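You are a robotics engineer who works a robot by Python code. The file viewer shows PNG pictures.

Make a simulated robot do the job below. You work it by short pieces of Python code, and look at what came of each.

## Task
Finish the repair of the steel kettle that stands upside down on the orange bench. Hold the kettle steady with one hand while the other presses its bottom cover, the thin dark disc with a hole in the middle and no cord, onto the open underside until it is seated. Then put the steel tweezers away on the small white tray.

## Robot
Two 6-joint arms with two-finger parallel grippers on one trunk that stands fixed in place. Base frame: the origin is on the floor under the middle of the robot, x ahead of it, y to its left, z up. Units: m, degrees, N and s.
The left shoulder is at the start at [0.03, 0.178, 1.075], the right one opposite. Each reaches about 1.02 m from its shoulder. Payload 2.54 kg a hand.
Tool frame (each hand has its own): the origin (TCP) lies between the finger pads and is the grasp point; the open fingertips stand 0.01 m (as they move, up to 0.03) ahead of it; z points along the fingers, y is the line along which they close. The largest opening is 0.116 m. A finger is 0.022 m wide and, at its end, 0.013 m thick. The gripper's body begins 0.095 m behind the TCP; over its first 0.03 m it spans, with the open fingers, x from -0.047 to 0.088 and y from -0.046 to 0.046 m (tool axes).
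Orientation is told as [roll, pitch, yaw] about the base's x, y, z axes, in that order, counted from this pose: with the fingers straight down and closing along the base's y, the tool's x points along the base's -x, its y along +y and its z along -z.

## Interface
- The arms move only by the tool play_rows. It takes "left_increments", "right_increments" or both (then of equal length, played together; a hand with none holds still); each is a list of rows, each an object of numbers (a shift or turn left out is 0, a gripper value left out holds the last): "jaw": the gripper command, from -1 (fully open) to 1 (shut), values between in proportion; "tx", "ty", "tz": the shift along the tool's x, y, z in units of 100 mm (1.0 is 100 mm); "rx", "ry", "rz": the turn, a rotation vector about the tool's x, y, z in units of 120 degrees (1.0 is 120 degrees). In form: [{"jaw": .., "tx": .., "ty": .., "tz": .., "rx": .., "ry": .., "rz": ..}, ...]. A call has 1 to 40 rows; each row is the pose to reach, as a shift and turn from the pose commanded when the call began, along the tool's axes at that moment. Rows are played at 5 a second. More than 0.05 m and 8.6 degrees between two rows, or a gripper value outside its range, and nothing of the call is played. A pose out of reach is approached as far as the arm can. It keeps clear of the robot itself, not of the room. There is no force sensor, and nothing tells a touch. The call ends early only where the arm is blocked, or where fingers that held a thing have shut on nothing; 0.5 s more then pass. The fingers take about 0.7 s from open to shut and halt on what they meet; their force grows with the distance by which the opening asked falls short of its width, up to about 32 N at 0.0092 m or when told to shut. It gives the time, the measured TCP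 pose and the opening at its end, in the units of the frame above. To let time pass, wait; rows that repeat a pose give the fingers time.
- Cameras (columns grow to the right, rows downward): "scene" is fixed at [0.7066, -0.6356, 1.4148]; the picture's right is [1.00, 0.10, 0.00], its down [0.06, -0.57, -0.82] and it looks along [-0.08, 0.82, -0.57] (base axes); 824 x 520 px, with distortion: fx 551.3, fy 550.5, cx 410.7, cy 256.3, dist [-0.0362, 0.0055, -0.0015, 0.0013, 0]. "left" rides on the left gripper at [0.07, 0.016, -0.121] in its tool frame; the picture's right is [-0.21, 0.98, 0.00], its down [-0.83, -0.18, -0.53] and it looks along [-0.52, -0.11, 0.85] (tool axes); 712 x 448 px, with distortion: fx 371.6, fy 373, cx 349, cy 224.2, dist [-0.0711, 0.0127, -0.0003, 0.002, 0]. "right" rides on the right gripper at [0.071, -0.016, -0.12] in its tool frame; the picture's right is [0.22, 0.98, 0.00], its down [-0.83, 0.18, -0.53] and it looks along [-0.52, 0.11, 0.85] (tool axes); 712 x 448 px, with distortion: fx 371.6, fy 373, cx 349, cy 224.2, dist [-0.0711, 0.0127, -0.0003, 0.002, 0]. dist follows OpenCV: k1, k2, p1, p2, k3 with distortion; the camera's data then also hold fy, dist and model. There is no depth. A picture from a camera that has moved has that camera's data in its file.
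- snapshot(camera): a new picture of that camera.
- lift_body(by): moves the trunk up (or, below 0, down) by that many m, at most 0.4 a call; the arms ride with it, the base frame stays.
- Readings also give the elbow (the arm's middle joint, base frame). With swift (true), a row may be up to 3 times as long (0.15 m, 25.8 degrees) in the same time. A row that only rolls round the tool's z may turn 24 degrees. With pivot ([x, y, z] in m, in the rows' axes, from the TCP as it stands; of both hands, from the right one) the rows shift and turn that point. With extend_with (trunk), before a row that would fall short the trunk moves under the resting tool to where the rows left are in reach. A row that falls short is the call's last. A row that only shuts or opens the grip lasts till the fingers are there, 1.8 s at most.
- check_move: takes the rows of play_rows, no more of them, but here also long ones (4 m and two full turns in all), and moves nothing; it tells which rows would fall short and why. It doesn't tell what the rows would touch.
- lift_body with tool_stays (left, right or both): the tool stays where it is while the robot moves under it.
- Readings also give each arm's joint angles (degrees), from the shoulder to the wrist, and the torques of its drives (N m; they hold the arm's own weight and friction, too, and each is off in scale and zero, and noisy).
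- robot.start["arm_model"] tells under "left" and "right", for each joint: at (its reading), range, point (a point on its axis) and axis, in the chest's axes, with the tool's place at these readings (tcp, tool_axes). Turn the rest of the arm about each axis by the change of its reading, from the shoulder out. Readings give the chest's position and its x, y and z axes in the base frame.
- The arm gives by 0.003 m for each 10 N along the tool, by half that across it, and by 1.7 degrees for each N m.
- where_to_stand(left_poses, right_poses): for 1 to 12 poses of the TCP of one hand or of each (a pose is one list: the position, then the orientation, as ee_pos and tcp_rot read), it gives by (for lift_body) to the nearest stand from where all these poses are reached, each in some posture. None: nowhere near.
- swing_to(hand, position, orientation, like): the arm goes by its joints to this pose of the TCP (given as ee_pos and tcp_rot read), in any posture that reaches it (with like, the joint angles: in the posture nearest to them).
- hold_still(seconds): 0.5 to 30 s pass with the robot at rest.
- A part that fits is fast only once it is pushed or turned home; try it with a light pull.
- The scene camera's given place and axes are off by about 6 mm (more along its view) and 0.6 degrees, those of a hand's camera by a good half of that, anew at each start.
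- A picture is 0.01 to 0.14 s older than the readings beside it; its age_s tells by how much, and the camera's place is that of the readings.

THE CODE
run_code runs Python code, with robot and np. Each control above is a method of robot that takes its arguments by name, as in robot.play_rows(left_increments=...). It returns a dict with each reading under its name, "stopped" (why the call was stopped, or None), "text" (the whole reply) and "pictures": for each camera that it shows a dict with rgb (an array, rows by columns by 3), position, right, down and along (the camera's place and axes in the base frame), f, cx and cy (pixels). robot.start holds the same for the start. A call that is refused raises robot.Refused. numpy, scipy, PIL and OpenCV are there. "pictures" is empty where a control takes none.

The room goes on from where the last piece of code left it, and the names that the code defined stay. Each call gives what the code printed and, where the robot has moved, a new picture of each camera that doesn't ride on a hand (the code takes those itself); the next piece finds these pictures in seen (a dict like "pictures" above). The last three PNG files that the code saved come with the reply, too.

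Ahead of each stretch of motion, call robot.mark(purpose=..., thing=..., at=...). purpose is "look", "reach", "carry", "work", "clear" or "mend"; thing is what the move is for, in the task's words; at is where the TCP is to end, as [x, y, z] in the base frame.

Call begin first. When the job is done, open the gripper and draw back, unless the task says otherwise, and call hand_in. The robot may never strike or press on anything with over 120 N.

Request:
begin()

```text
The code runs in /workdir/runs/start0.
t: 0.0
left_ee_pos: [0.5099, 0.2266, 1.1815]
left_tcp_rot: [0.0, -0.1, 0.0]
left_finger_gap: 0.1159
left_joint angles: [5.8, 8.6, 0.0, 89.2, 0.0, 89.9, -5.7]
left_joint torques: [1.06, -14.37, -0.4, -11.7, 0.12, -0.05, -0.3]
left_elbow: [0.0804, 0.1832, 1.4257]
right_ee_pos: [0.4489, -0.1338, 1.1116]
right_tcp_rot: [0.0, 0.1, 0.0]
right_finger_gap: 0.1159
right_joint angles: [-6.1, 0.1, 0.0, 102.4, 0.0, 89.9, 6.1]
right_joint torques: [-0.44, -13.65, -1.79, -12.59, 0.18, 0.39, 0.2]
right_elbow: [0.0309, -0.1765, 1.4264]
trunk travel left (down, up): [-0.123, 0.417]
chest position: [0.0018, 0.0004, 1.0732]
chest axes: [[1.0, 0.0004, -0.0023], [-0.0004, 1.0, -0.0002], [0.0023, 0.0002, 1.0]]
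at 0 s; pictures: scene
```

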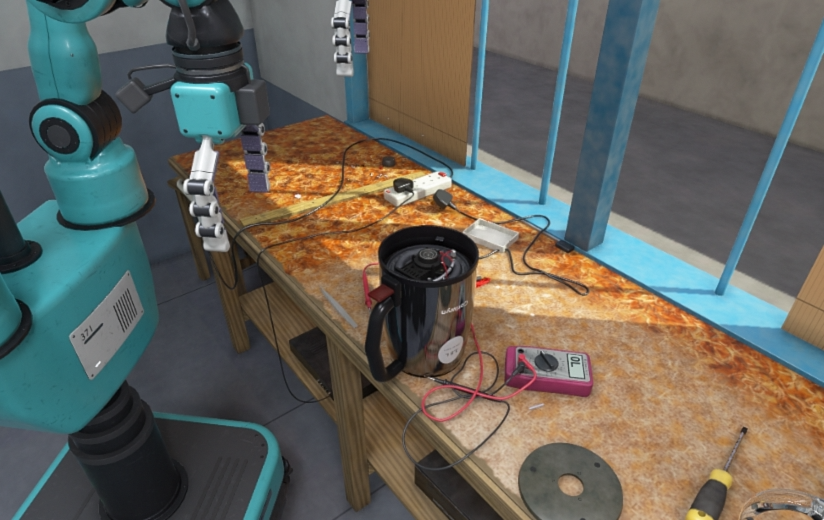

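```python
from PIL import Image
import cv2
print(robot.start.keys())
print(robot.start['arm_model'])
P={}
for c in ['scene','left','right']:
    r=robot.snapshot(camera=c)
    p=r['pictures'][c]; P[c]=p
    print(c,{k:v for k,v in p.items() if k!='rgb'})
    im=Image.fromarray(p['rgb']); im=im.resize((im.width*2,im.height*2),Image.LANCZOS); im.save(f'{c}0.png')
```

```text
dict_keys(['stopped', 'text', 't', 'left_ee_pos', 'left_tcp_rot', 'left_finger_gap', 'left_joint angles', 'left_joint torques', 'left_elbow', 'right_ee_pos', 'right_tcp_rot', 'right_finger_gap', 'right_joint angles', 'right_joint torques', 'right_elbow', 'trunk travel left (down, up)', 'chest position', 'chest axes', 'pictures', 'arm_model'])
{'left': {'at': [5.75, 8.59, 0.0, 89.25, 0.01, 89.91, -5.73], 'range': [[-129.0, 129.0], [-52.0, 84.0], [0.0, 0.0], [28.0, 167.0], [-164.0, 164.0], [-115.0, 115.0], [-172.0, 172.0]], 'point': [[0.0279, 0.1779, -0.1623], [0.0275, 0.1779, 0.0014], [0.0431, 0.1795, 0.1063], [0.0793, 0.1831, 0.3512], [0.404, 0.2158, 0.3562], [0.5035, 0.2258, 0.3564], [0.5037, 0.2259, 0.2914]], 'axis': [[-0.0023, -0.0002, 1.0], [0.0, 0.0, 0.0], [0.0, 0.0, 0.0], [0.0, 0.0, 0.0], [-0.995, -0.1002, -0.0023], [-0.1002, 0.995, -0.0001], [-0.0039, -0.0003, 1.0]], 'slides': [False, False, False, False, False, False, False], 'tcp': [0.5044, 0.2259, 0.1114], 'tool_axes': [[-1.0, -0.0003, -0.0039], [-0.0003, 1.0, 0.0003], [0.0039, 0.0003, -1.0]]}, 'right': {'at': [-6.08, 0.15, 0.0, 102.45, -0.01, 89.93, 6.05], 'range': [[-129.0, 129.0], [-52.0, 84.0], [0.0, 0.0], [28.0, 167.0], [-164.0, 164.0], [-115.0, 115.0], [-172.0, 172.0]], 'point': [[0.0279, -0.1783, -0.1624], [0.0275, -0.1784, 0.0013], [0.0276, -0.1784, 0.1074], [0.0277, -0.1784, 0.3549], [0.3448, -0.1446, 0.2853], [0.4442, -0.134, 0.2855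], [0.4444, -0.134, 0.2205]], 'axis': [[0.0023, 0.0002, -1.0], [0.0, 0.0, 0.0], [0.0, 0.0, 0.0], [0.0, 0.0, 0.0], [0.9944, 0.1059, 0.0023], [-0.1059, 0.9944, -0.0002], [0.0036, 0.0001, -1.0]], 'slides': [False, False, False, False, False, False, False], 'tcp': [0.4451, -0.134, 0.0406], 'tool_axes': [[-1.0, -0.0004, -0.0036], [-0.0004, 1.0, 0.0001], [0.0036, 0.0001, -1.0]]}}
scene {'position': array([ 0.7066, -0.6356,  1.4148]), 'right': array([0.9952, 0.0984, 0.    ]), 'down': array([ 0.0563, -0.5695, -0.82  ]), 'along': array([-0.0807,  0.8161, -0.5723]), 'f': 551.3, 'cx': 410.7, 'cy': 256.3, 'fy': 550.5, 'dist': array([-0.0362,  0.0055, -0.0015,  0.0013,  0.    ]), 'model': 'radial', 'age_s': 0.035}
left {'position': array([0.4378, 0.2425, 1.3019]), 'right': array([2.145e-01, 9.768e-01, 1.000e-04]), 'down': array([ 0.8259, -0.1815,  0.5338]), 'along': array([ 0.5214, -0.1145, -0.8457]), 'f': 371.6, 'cx': 349.0, 'cy': 224.2, 'fy': 373.0, 'dist': array([-0.0711,  0.0127, -0.0003,  0.002 ,  0.    ]), 'model': 'radial', 'age_s': 0.04}
right {'position': array([ 0.3807, -0.1503,  1.2308]), 'right': array([-2.159e-01,  9.764e-01, -4.000e-04]), 'down': array([0.8256, 0.1828, 0.5337]), 'along': array([ 0.5212,  0.1149, -0.8457]), 'f': 371.6, 'cx': 349.0, 'cy': 224.2, 'fy': 373.0, 'dist': array([-0.0711,  0.0127, -0.0003,  0.002 ,  0.    ]), 'model': 'radial', 'age_s': 0.027}
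at 0 s; pictures: scene0.png, left0.png, right0.png
```

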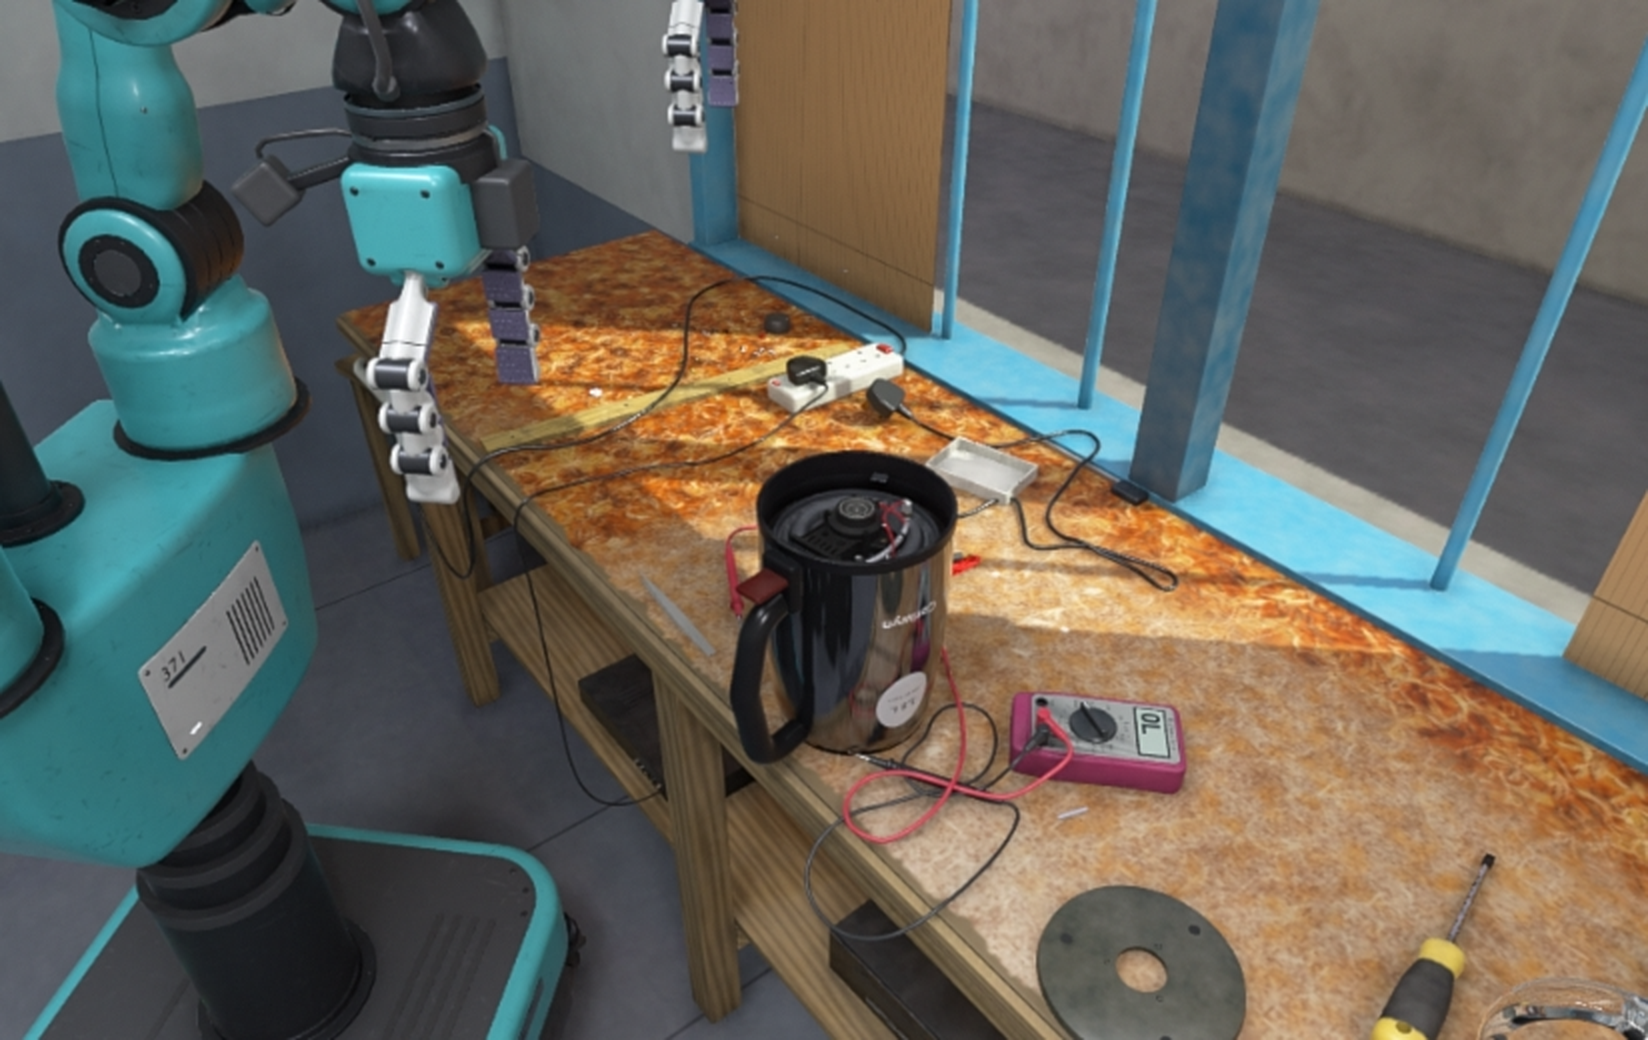

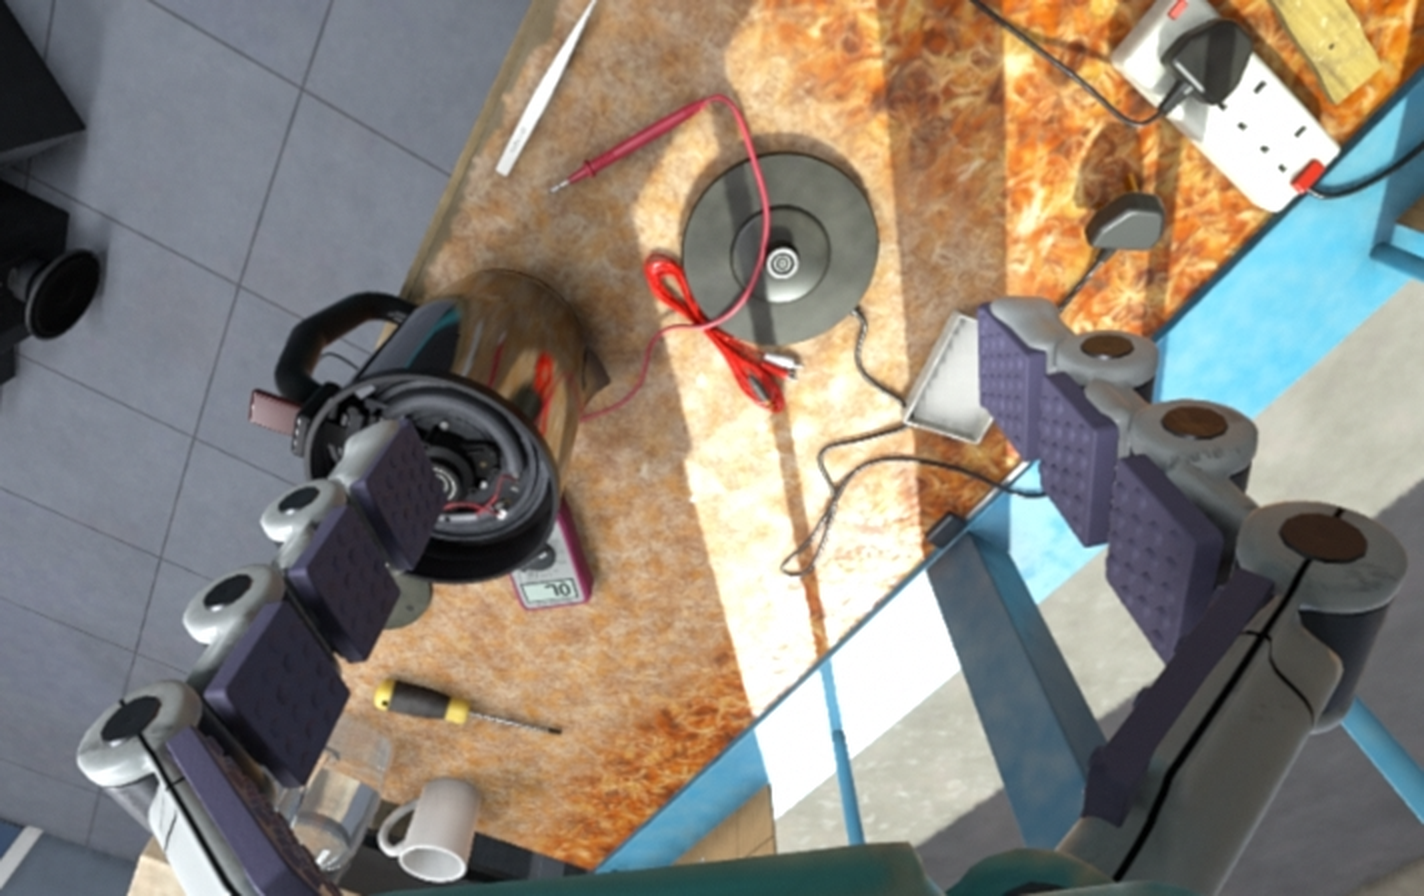

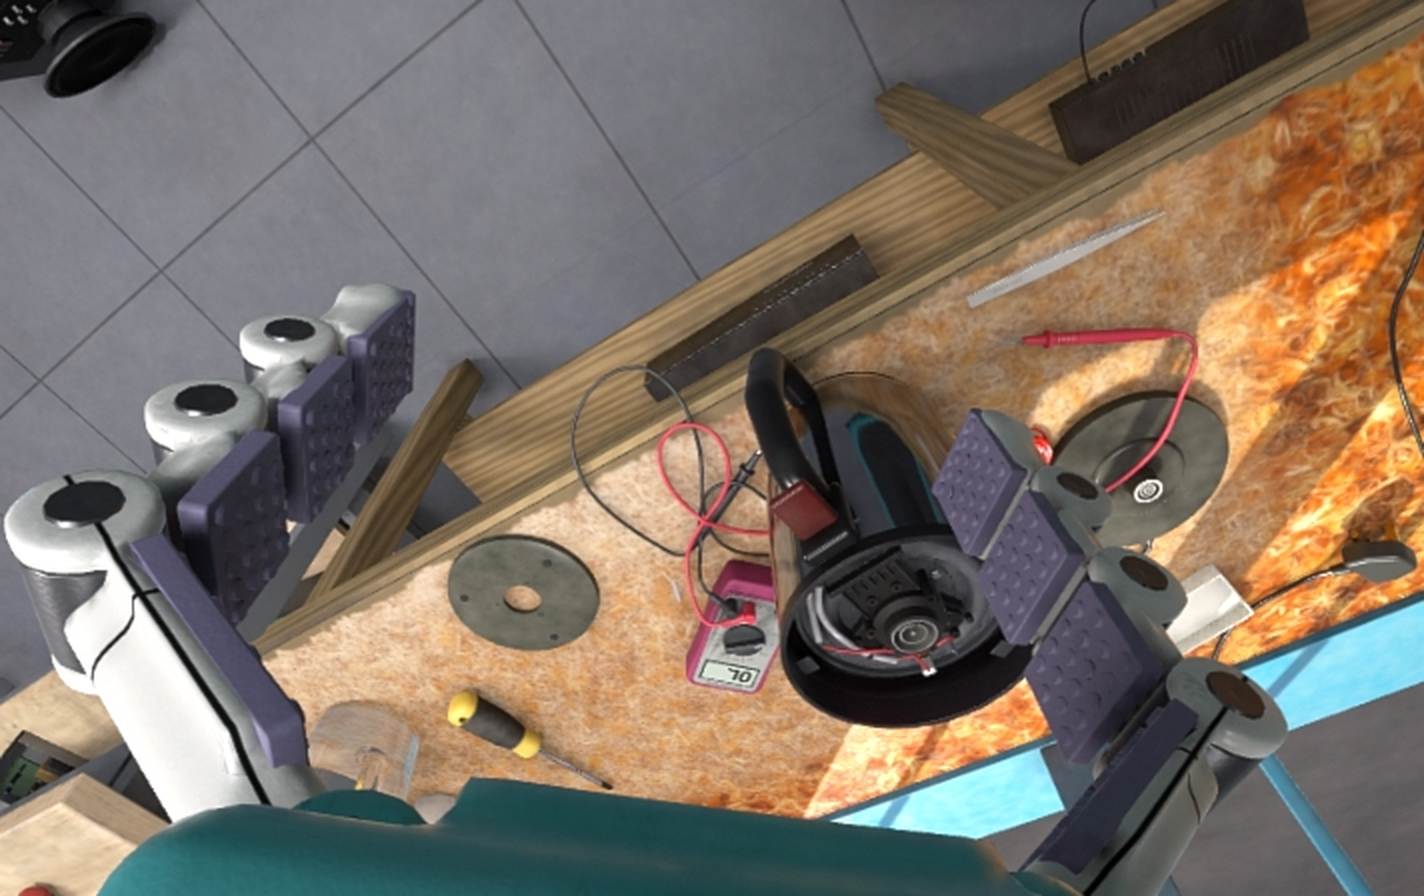

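```python
from scipy.spatial.transform import Rotation as Rot
from scipy.optimize import least_squares
def K(p): return np.array([[p['f'],0,p['cx']],[0,p['fy'],p['cy']],[0,0,1.]])
def Rc(p):
    R=np.array([p['right'],p['down'],p['along']]).T
    u,_,vt=np.linalg.svd(R); return u@vt
def ray(p,uv):
    x=cv2.undistortPoints(np.array([[uv]],float),K(p),np.array(p['dist'])).ravel()
    d=Rc(p)@np.array([x[0],x[1],1]); return np.array(p['position']),d/np.linalg.norm(d)
def proj(p,X):
    X=np.atleast_2d(np.array(X,float)); Xc=(X-p['position'])@Rc(p)
    return cv2.projectPoints(Xc,np.zeros(3),np.zeros(3),K(p),np.array(p['dist']))[0].reshape(-1,2)
def onz(p,uv,z):
    o,d=ray(p,uv); return o+d*(z-o[2])/d[2]
def tri(*obs):
    A=np.zeros((3,3));b=np.zeros(3);rs=[ray(p,uv) for p,uv in obs]
    for o,d in rs:
        M=np.eye(3)-np.outer(d,d);A+=M;b+=M@o
    X=np.linalg.solve(A,b)
    return X.round(4),[round(float(np.linalg.norm(np.cross(X-o,d))),4) for o,d in rs]
from PIL import ImageDraw
def crop(p,box,name,s=6,pts=None,gamma=1.0,grid=True):
    x0,y0,x1,y1=box
    a=p['rgb'][y0:y1,x0:x1].astype(float)/255
    a=(a**gamma*255).astype(np.uint8)
    im=Image.fromarray(a).resize(((x1-x0)*s,(y1-y0)*s),Image.BICUBIC)
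    d=ImageDraw.Draw(im)
    if grid:
        st=10 if s>=5 else 20 if s>=3 else 50
        for x in range((x0+st-1)//st*st,x1,st):
            X=(x-x0+.5)*s; d.line([X,0,X,8],fill=(0,255,0)); d.text((X+2,8),str(x),fill=(0,255,0))
            for y in range((y0+st-1)//st*st,y1,st):
                Y=(y-y0+.5)*s; d.ellipse([X-1,Y-1,X+1,Y+1],fill=(0,255,0))
        for y in range((y0+st-1)//st*st,y1,st):
            Y=(y-y0+.5)*s; d.line([0,Y,8,Y],fill=(0,255,0)); d.text((10,Y-5),str(y),fill=(0,255,0))
    if pts is not None:
        for u,v in pts:
            X=(u-x0+.5)*s;Y=(v-y0+.5)*s; d.ellipse([X-1.5,Y-1.5,X+1.5,Y+1.5],fill=(255,0,255))
    im.save(name)
crop(P['scene'],(355,215,495,390),'a.png',6,gamma=0.7)
crop(P['right'],(360,165,530,375),'b.png',5,gamma=0.7)
crop(P['left'],(115,125,315,305),'c.png',6,gamma=0.7)
```

```text
at 0 s; pictures: a.png, b.png, c.png
```

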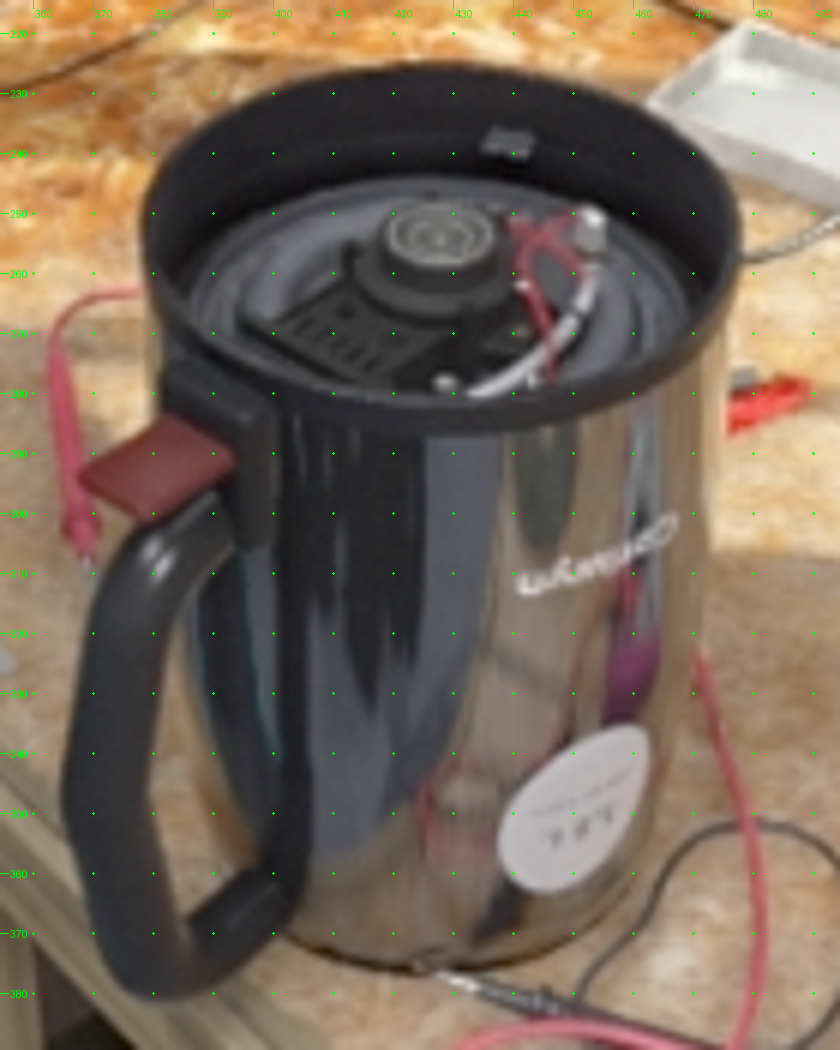

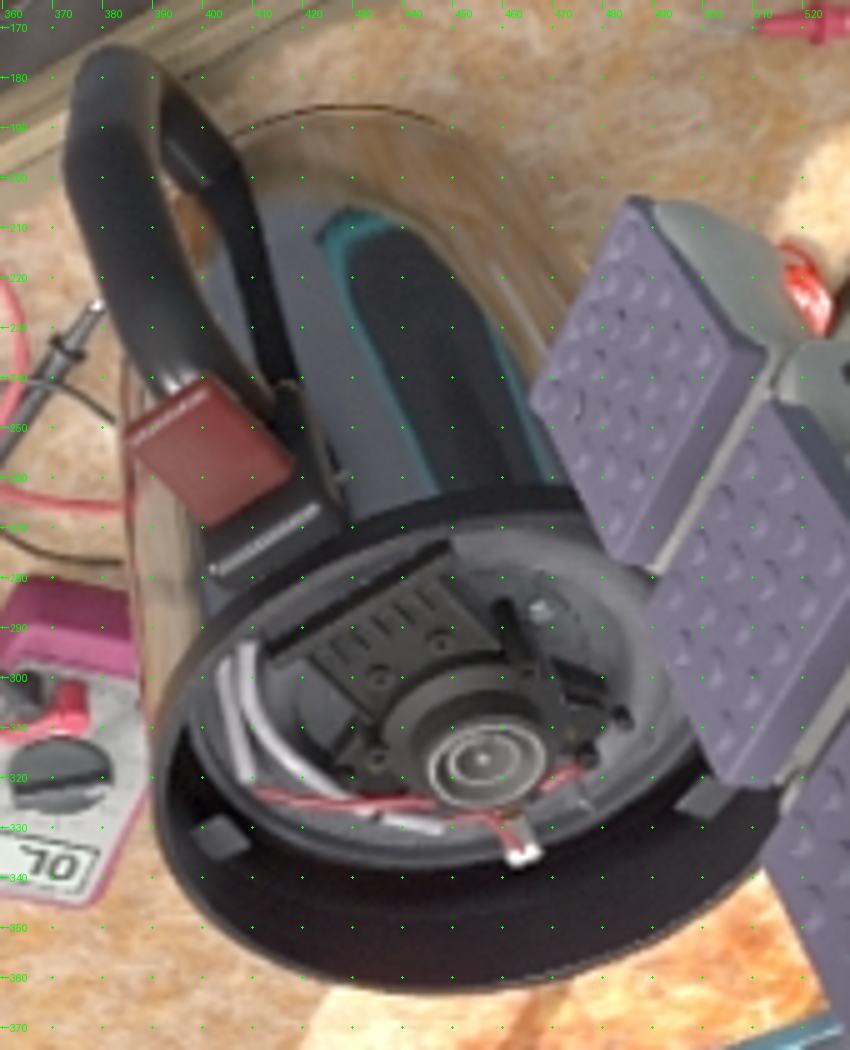

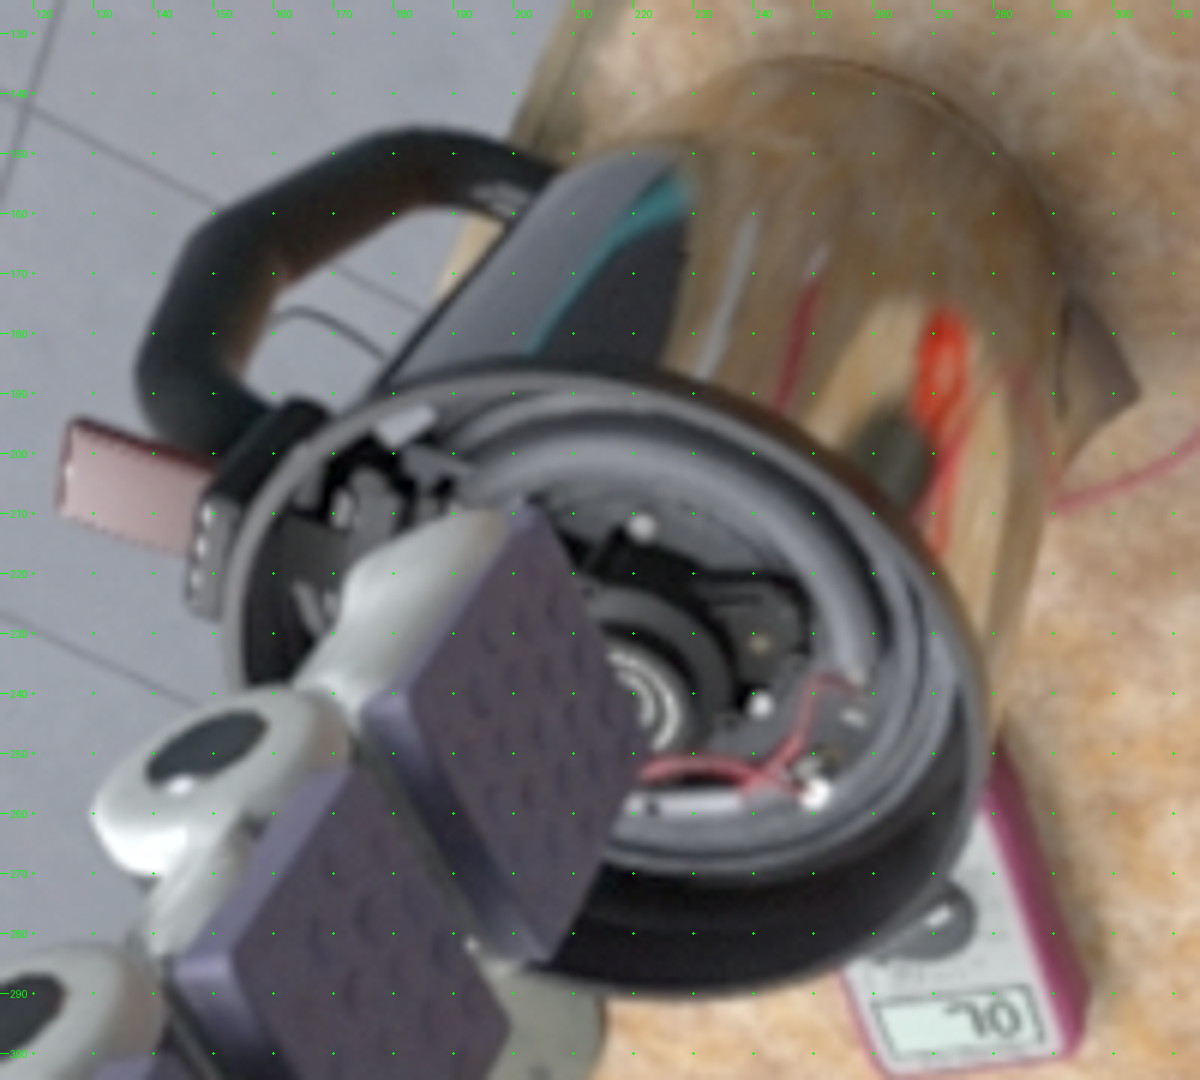

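```python
crop(P['scene'],(505,430,635,520),'a.png',9,gamma=0.8)
crop(P['right'],(215,255,310,335),'b.png',11,gamma=0.8)
crop(P['scene'],(305,275,385,340),'c.png',12,gamma=1)
S,L,R_=P['scene'],P['left'],P['right']
print('coupler',tri((S,(427.5,254)),(R_,(456,316.5))))
print('white terminal',tri((S,(453,250.5)),(R_,(464,335)),(L,(250.5,257))))
print('hole',tri((S,(570.5,485)),(R_,(260.5,299))))
print('tw end',tri((S,(355,326)),(R_,(485,150.5)),(L,(251,86))))
print('screwdriver tip',tri((S,(744.5,427.5)),(R_,(305.5,393.5)),(L,(280,365))))
print('probe tip',tri((S,(369,311)),(R_,(498,170.5)),(L,(275,95))))
```

```text
coupler (array([0.6615, 0.0391, 0.939 ]), [0.0077, 0.0077])
white terminal (array([0.6943, 0.0622, 0.9312]), [0.0113, 0.0052, 0.0065])
hole (array([ 0.872 , -0.2011,  0.7483]), [0.0063, 0.0063])
tw end (array([0.5256, 0.0796, 0.7463]), [0.012, 0.0068, 0.0066])
screwdriver tip (array([ 1.1421, -0.0803,  0.7417]), [0.008, 0.0032, 0.0052])
probe tip (array([0.5461, 0.11  , 0.7537]), [0.0138, 0.0094, 0.0081])
at 0 s; pictures: a.png, b.png, c.png
```

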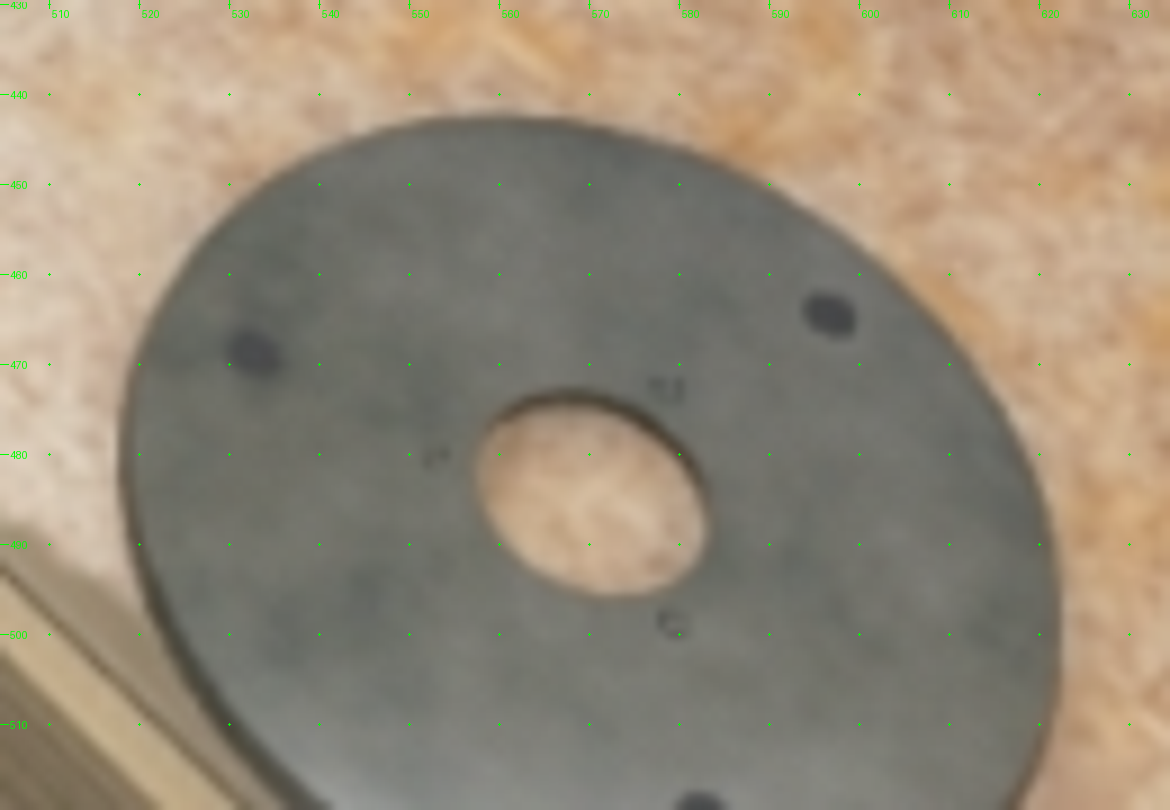

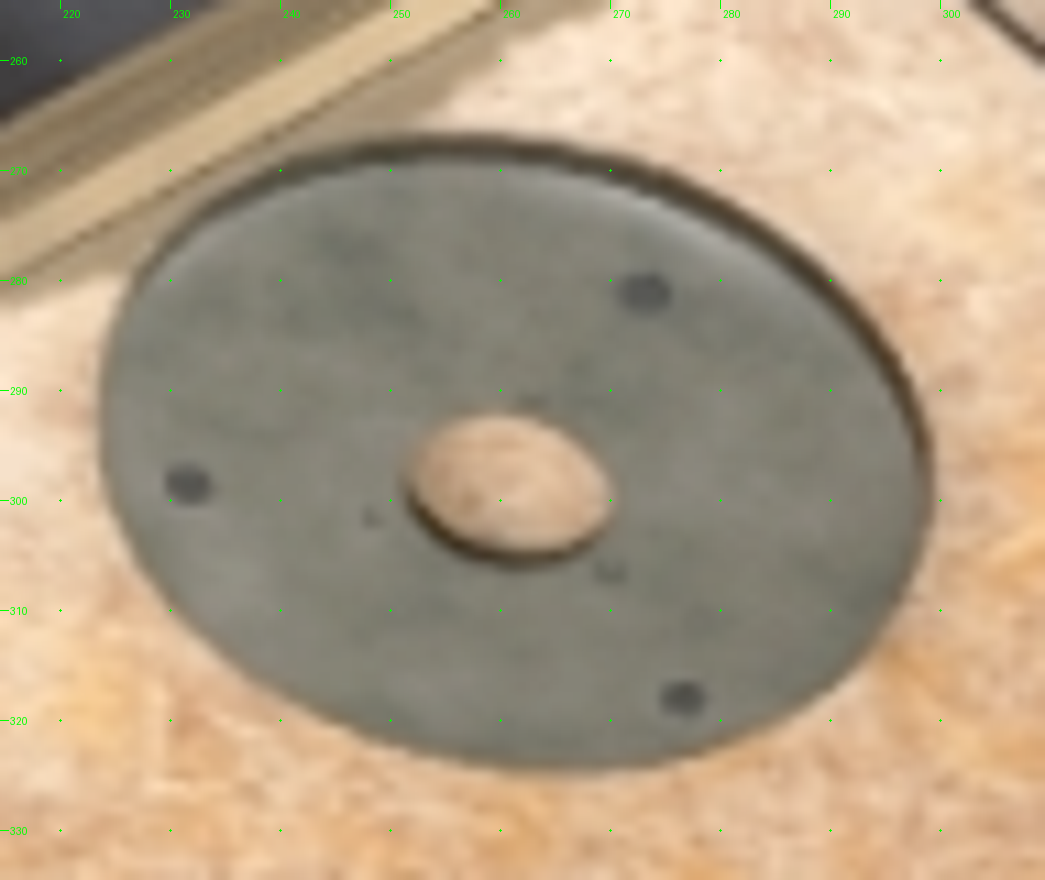

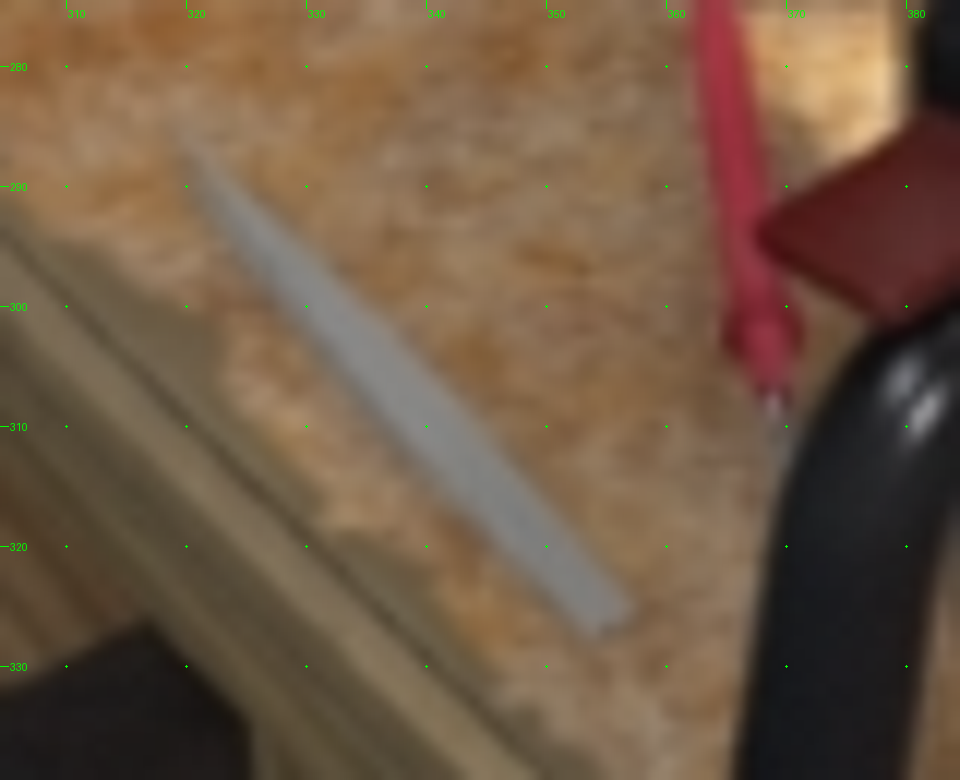

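```python
r=robot.snapshot(camera='right'); print(r['text'])
def ortho(p,z,xr=(0.3,1.25),yr=(-0.45,0.7),res=0.001):
    xs=np.arange(xr[1],xr[0],-res); ys=np.arange(yr[1],yr[0],-res)
    X,Y=np.meshgrid(xs,ys,indexing='ij')
    Pw=np.stack([X,Y,np.full_like(X,z)],-1).reshape(-1,3)
    Xc=(Pw-p['position'])@Rc(p)
    x=Xc[:,0]/Xc[:,2];y=Xc[:,1]/Xc[:,2];r2=x*x+y*y;k1,k2,p1,p2,k3=p['dist']
    f=1+k1*r2+k2*r2*r2
    u=p['f']*(x*f+2*p1*x*y+p2*(r2+2*x*x))+p['cx'];v=p['fy']*(y*f+p1*(r2+2*y*y)+2*p2*x*y)+p['cy']
    u[(Xc[:,2]<=0)|(r2>3)]=-100
    return cv2.remap(p['rgb'],u.reshape(X.shape).astype(np.float32),v.reshape(X.shape).astype(np.float32),cv2.INTER_CUBIC)
def saveortho(p,z,name,xr=(0.3,1.25),yr=(-0.45,0.7),res=0.001,st=0.1,gamma=1):
    a=ortho(p,z,xr,yr,res); a=((a/255.)**gamma*255).astype(np.uint8)
    im=Image.fromarray(a);d=ImageDraw.Draw(im)
    for x in np.arange(np.ceil(xr[0]/st)*st,xr[1],st):
        V=(xr[1]-x)/res; d.text((2,V-5),f'x{x:.2f}',fill=(0,255,0))
        for y in np.arange(np.ceil(yr[0]/st)*st,yr[1],st):
            U=(yr[1]-y)/res; d.ellipse([U-1.5,V-1.5,U+1.5,V+1.5],fill=(0,255,0))
    for y in np.arange(np.ceil(yr[0]/st)*st,yr[1],st):
        d.text(((yr[1]-y)/res-10,2),f'y{y:.2f}',fill=(0,255,0))
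    im.save(name)
for n,p in P.items(): saveortho(p,0.745,f'o_{n}.png')
```

```text
taken
at 0 s; pictures: o_scene.png, o_left.png, o_right.png
```

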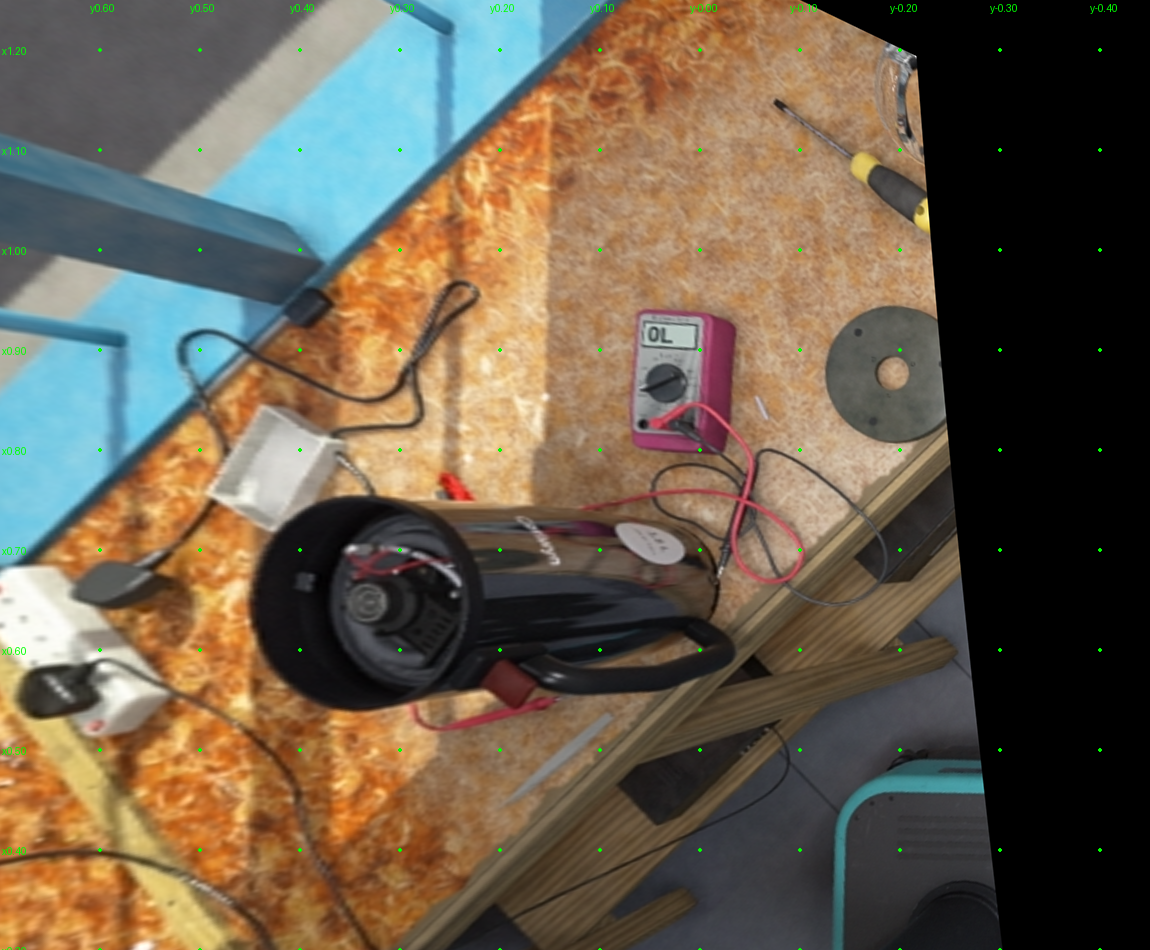

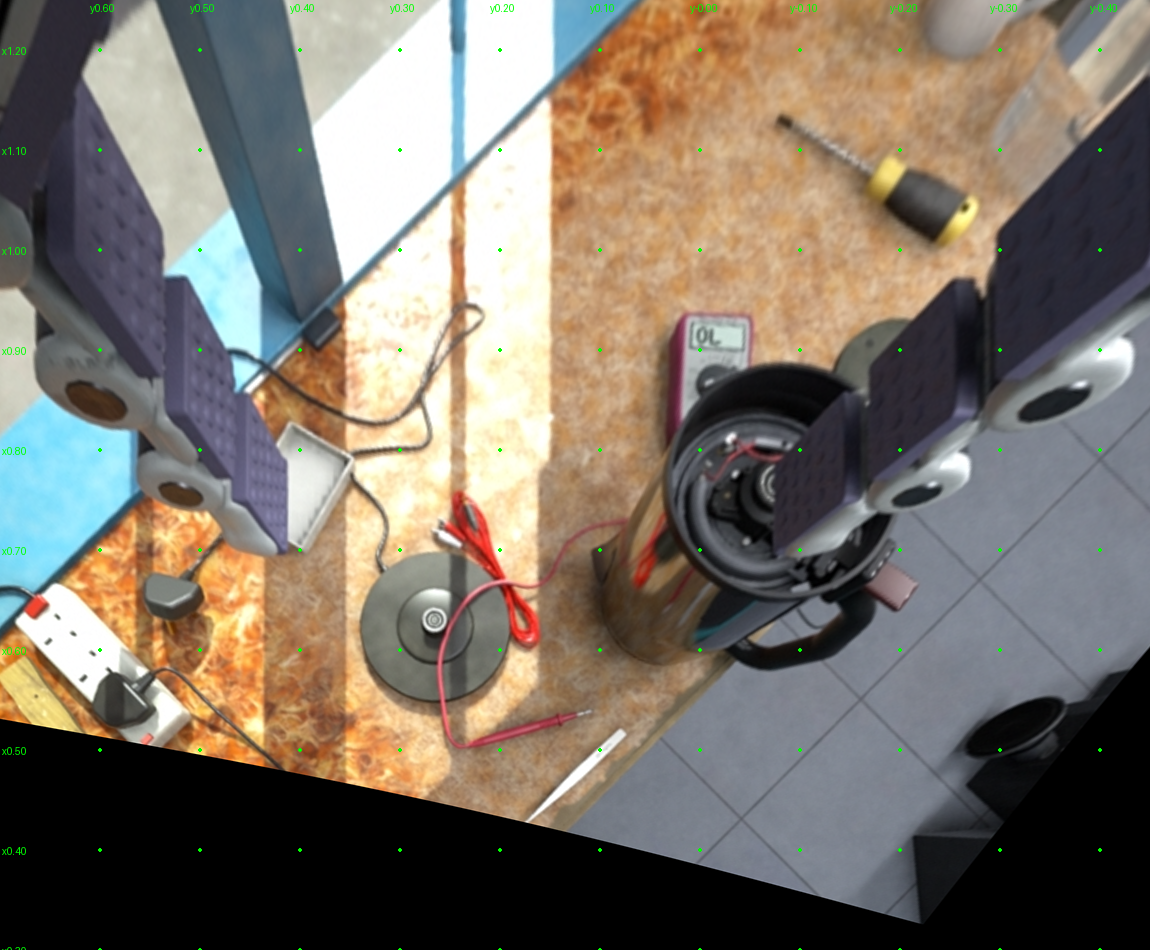

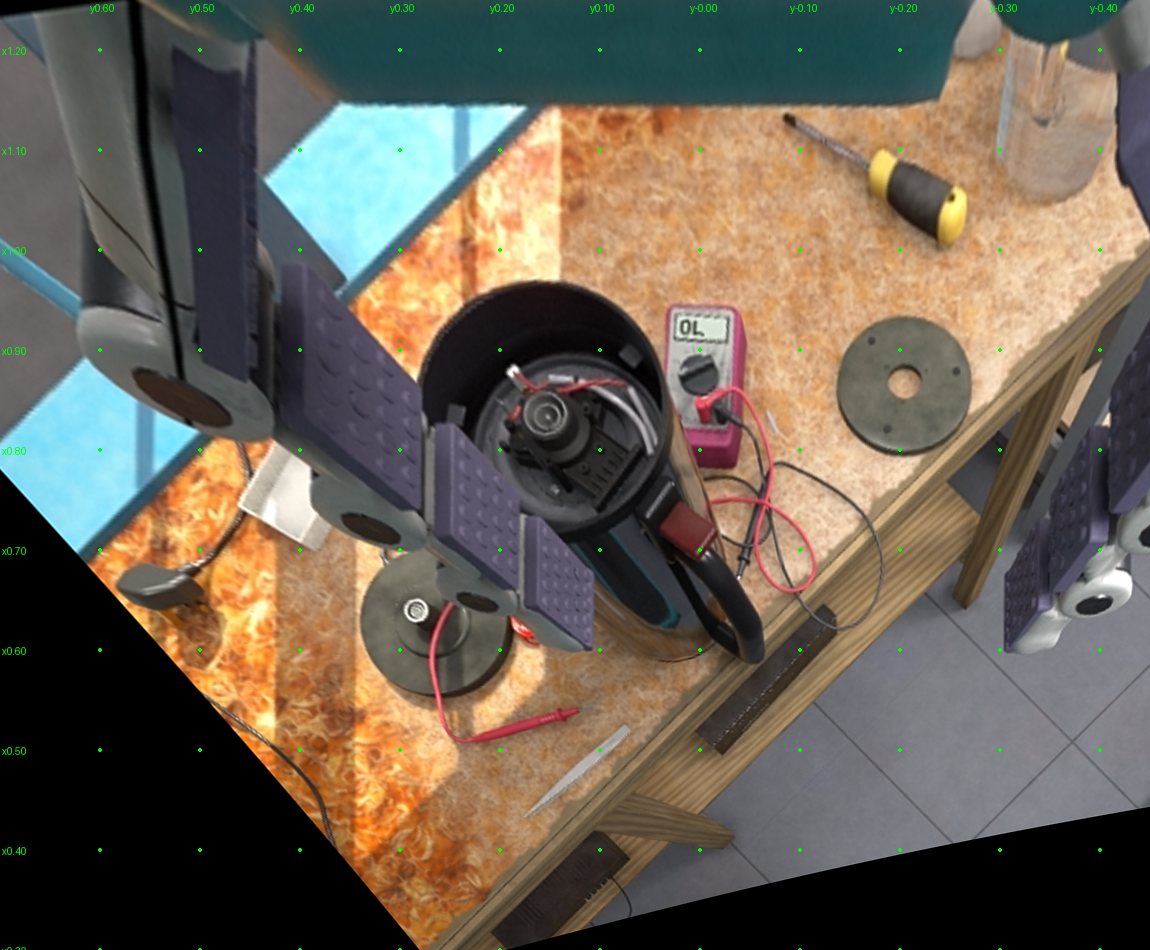

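```python
print({k:v for k,v in r.items() if k!='pictures'})
print({k:v for k,v in r['pictures']['right'].items() if k!='rgb'})
print(robot.start['pictures'].keys())
def avgsnap(c,n=6):
    ps=[robot.snapshot(camera=c)['pictures'][c] for i in range(n)]
    p=dict(ps[-1]); p['rgb']=np.mean([q['rgb'] for q in ps],0).round().astype(np.uint8); p['cam']=c
    return p
for c in P: P[c]=avgsnap(c); print(P[c]['position'])
S,L,R_=P['scene'],P['left'],P['right']
def hp(a,s1=1.5,s2=8):
    g=cv2.cvtColor(a,cv2.COLOR_RGB2GRAY).astype(np.float32)
    return cv2.GaussianBlur(g,(0,0),s1)-cv2.GaussianBlur(g,(0,0),s2)
def benchmask(a):
    h=cv2.cvtColor(cv2.GaussianBlur(a,(0,0),1.5),cv2.COLOR_RGB2HSV)
    return (h[...,0]>=4)&(h[...,0]<=32)&(h[...,2]>95)&(h[...,1]>20)
def match(pa,pb,z=0.745,xr=(0.3,1.25),yr=(-0.45,0.7),res=0.001,w=20,sr=30,step=20,th=0.6):
    A=ortho(pa,z,xr,yr,res);B=ortho(pb,z,xr,yr,res);a=hp(A);b=hp(B);ma=benchmask(A);mb=benchmask(B)
    out=[]
    for i in range(w+sr,a.shape[0]-w-sr,step):
        for j in range(w+sr,a.shape[1]-w-sr,step):
            x=xr[1]-i*res;y=yr[1]-j*res
            if (x-0.58)*0.72+y*0.69<0.015+w*res*1.3 or (x-0.58)*0.72+y*0.69>0.48: continue
            if ma[i-w:i+w+1,j-w:j+w+1].mean()<0.99: continue
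            c=cv2.matchTemplate(b[i-w-sr:i+w+sr+1,j-w-sr:j+w+sr+1],a[i-w:i+w+1,j-w:j+w+1],cv2.TM_CCOEFF_NORMED)
            _,m,_,(u,v)=cv2.minMaxLoc(c)
            if m<th or u in(0,2*sr) or v in (0,2*sr): continue
            if mb[i+v-sr-w:i+v-sr+w+1,j+u-sr-w:j+u-sr+w+1].mean()<0.99: continue
            H=np.array([[c[v,u-1]-2*m+c[v,u+1],(c[v+1,u+1]-c[v+1,u-1]-c[v-1,u+1]+c[v-1,u-1])/4],[0,c[v-1,u]-2*m+c[v+1,u]]]);H[1,0]=H[0,1]
            ev=np.linalg.eigvalsh(-H)
            if ev[0]<0.015: continue
            du,dv=-np.linalg.solve(H,[(c[v,u+1]-c[v,u-1])/2,(c[v+1,u]-c[v-1,u])/2])
            X2=[x-(v-sr+dv)*res,y-(u-sr+du)*res,z]
            out.append((proj(pa,[x,y,z])[0],proj(pb,X2)[0],x,y,X2[0]-x,X2[1]-y,m))
    return out
M={}
for a,b in [('scene','left'),('scene','right'),('left','right')]:
    M[a,b]=match(P[a],P[b]); print(a,b,len(M[a,b]))
    for o in M[a,b][::max(1,len(M[a,b])//14)]: print(np.round(o[2:],4))
```

```text
{'stopped': None, 'text': 'taken', 'taken': ''}
{'position': array([ 0.3807, -0.1503,  1.2308]), 'right': array([-2.159e-01,  9.764e-01, -4.000e-04]), 'down': array([0.8256, 0.1828, 0.5337]), 'along': array([ 0.5212,  0.1149, -0.8457]), 'f': 371.6, 'cx': 349.0, 'cy': 224.2, 'fy': 373.0, 'dist': array([-0.0711,  0.0127, -0.0003,  0.002 ,  0.    ]), 'model': 'radial', 'age_s': 0.027}
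dict_keys(['scene', 'right', 'left'])
[ 0.7066 -0.6356  1.4148]
[0.4378 0.2425 1.3019]
[ 0.3807 -0.1503  1.2308]
scene left 244
[ 1.2     0.03   -0.0213  0.0037  0.9269]
[ 1.18   -0.11   -0.0189  0.0049  0.8722]
[ 1.14    0.03   -0.0208  0.0025  0.9629]
[ 1.10e+00  1.10e-01 -2.18e-02  8.00e-04  9.57e-01]
[ 1.08    0.03   -0.0202  0.0013  0.9536]
[ 1.06   -0.03   -0.0189  0.0016  0.9406]
[ 1.04   -0.09   -0.0177  0.0019  0.9223]
[ 1.02   -0.13   -0.017   0.002   0.9564]
[ 1.     -0.15   -0.0163  0.0019  0.9484]
[ 0.98   -0.15   -0.0164  0.0014  0.914 ]
[ 0.92    0.15   -0.021  -0.0035  0.9048]
[ 0.86    0.09   -0.0191 -0.0045  0.89  ]
[ 0.76    0.13   -0.0186 -0.0061  0.6005]
[ 0.6     0.47   -0.0242 -0.0129  0.9146]
[ 0.5     0.27   -0.0194 -0.0135  0.893 ]
scene right 238
[ 1.14    0.11   -0.0231 -0.0092  0.963 ]
[ 1.12   -0.05   -0.0196 -0.0064  0.9535]
[ 1.08    0.17   -0.0222 -0.0112  0.7576]
[ 1.06    0.17   -0.022  -0.0114  0.8113]
[ 1.04    0.19   -0.0225 -0.0124  0.921 ]
[ 1.04   -0.15   -0.0166 -0.0058  0.94  ]
[ 1.02   -0.09   -0.0174 -0.0071  0.9718]
[ 1.     -0.13   -0.0166 -0.0067  0.9765]
[ 0.96   -0.11   -0.0165 -0.0074  0.9636]
[ 0.84   -0.09   -0.0152 -0.0094  0.9583]
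[ 0.6     0.51   -0.0197 -0.0268  0.865 ]
[ 0.5     0.31   -0.0155 -0.0223  0.966 ]
[ 0.46    0.35   -0.0153 -0.0235  0.9685]
[ 0.42    0.35   -0.0142 -0.0239  0.9278]
left right 227
[ 1.180e+00 -2.700e-01 -1.100e-03 -9.200e-03  8.499e-01]
[ 1.120e+00 -2.300e-01 -2.000e-04 -9.500e-03  8.938e-01]
[ 1.1    -0.19    0.0066  0.0082  0.8632]
[ 1.080e+00 -9.000e-02 -2.000e-04 -9.100e-03  9.572e-01]
[ 1.060e+00 -9.000e-02  1.000e-04 -9.000e-03  9.428e-01]
[ 1.040e+00 -1.300e-01  4.000e-04 -8.500e-03  9.136e-01]
[ 1.000e+00  1.300e-01  2.000e-04 -9.300e-03  9.417e-01]
[ 1.00e+00 -1.90e-01 -1.00e-04 -8.00e-03  9.25e-01]
[ 9.800e-01 -2.100e-01  1.000e-04 -8.000e-03  8.427e-01]
[ 0.72    0.53    0.0028 -0.0142  0.8765]
[ 0.64    0.41    0.0038 -0.0116  0.9815]
[ 0.6     0.37    0.0039 -0.0094  0.9292]
[ 0.56    0.17    0.0038 -0.0068  0.9771]
[ 0.52    0.35    0.005  -0.0097  0.9909]
[ 0.48    0.19    0.0046 -0.0071  0.9629]
at 0 s; pictures: none, as the robot has not moved
```

```python
def multi(names,out):
    ims=[Image.open(n) for n in names]; W=sum(i.width for i in ims);H=max(i.height for i in ims)
    o=Image.new('RGB',(W,H));x=0
    for i in ims:o.paste(i,(x,0));x+=i.width
    o.save(out)
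crop(S,(175,115,285,260),'t1.png',7,gamma=0.8);crop(S,(320,0,385,90),'t2.png',10,gamma=0.8);multi(['t1.png','t2.png'],'a.png')
crop(R_,(110,130,220,275),'t1.png',7,gamma=0.8);crop(R_,(455,190,565,335),'t2.png',7,gamma=0.8);multi(['t1.png','t2.png'],'b.png')
crop(L,(125,195,235,340),'t1.png',7,gamma=0.8);crop(L,(475,135,585,280),'t2.png',7,gamma=0.8);multi(['t1.png','t2.png'],'c.png')
import os
os.remove('t1.png');os.remove('t2.png')
```

```text
at 0 s; pictures: a.png, b.png, c.png
```

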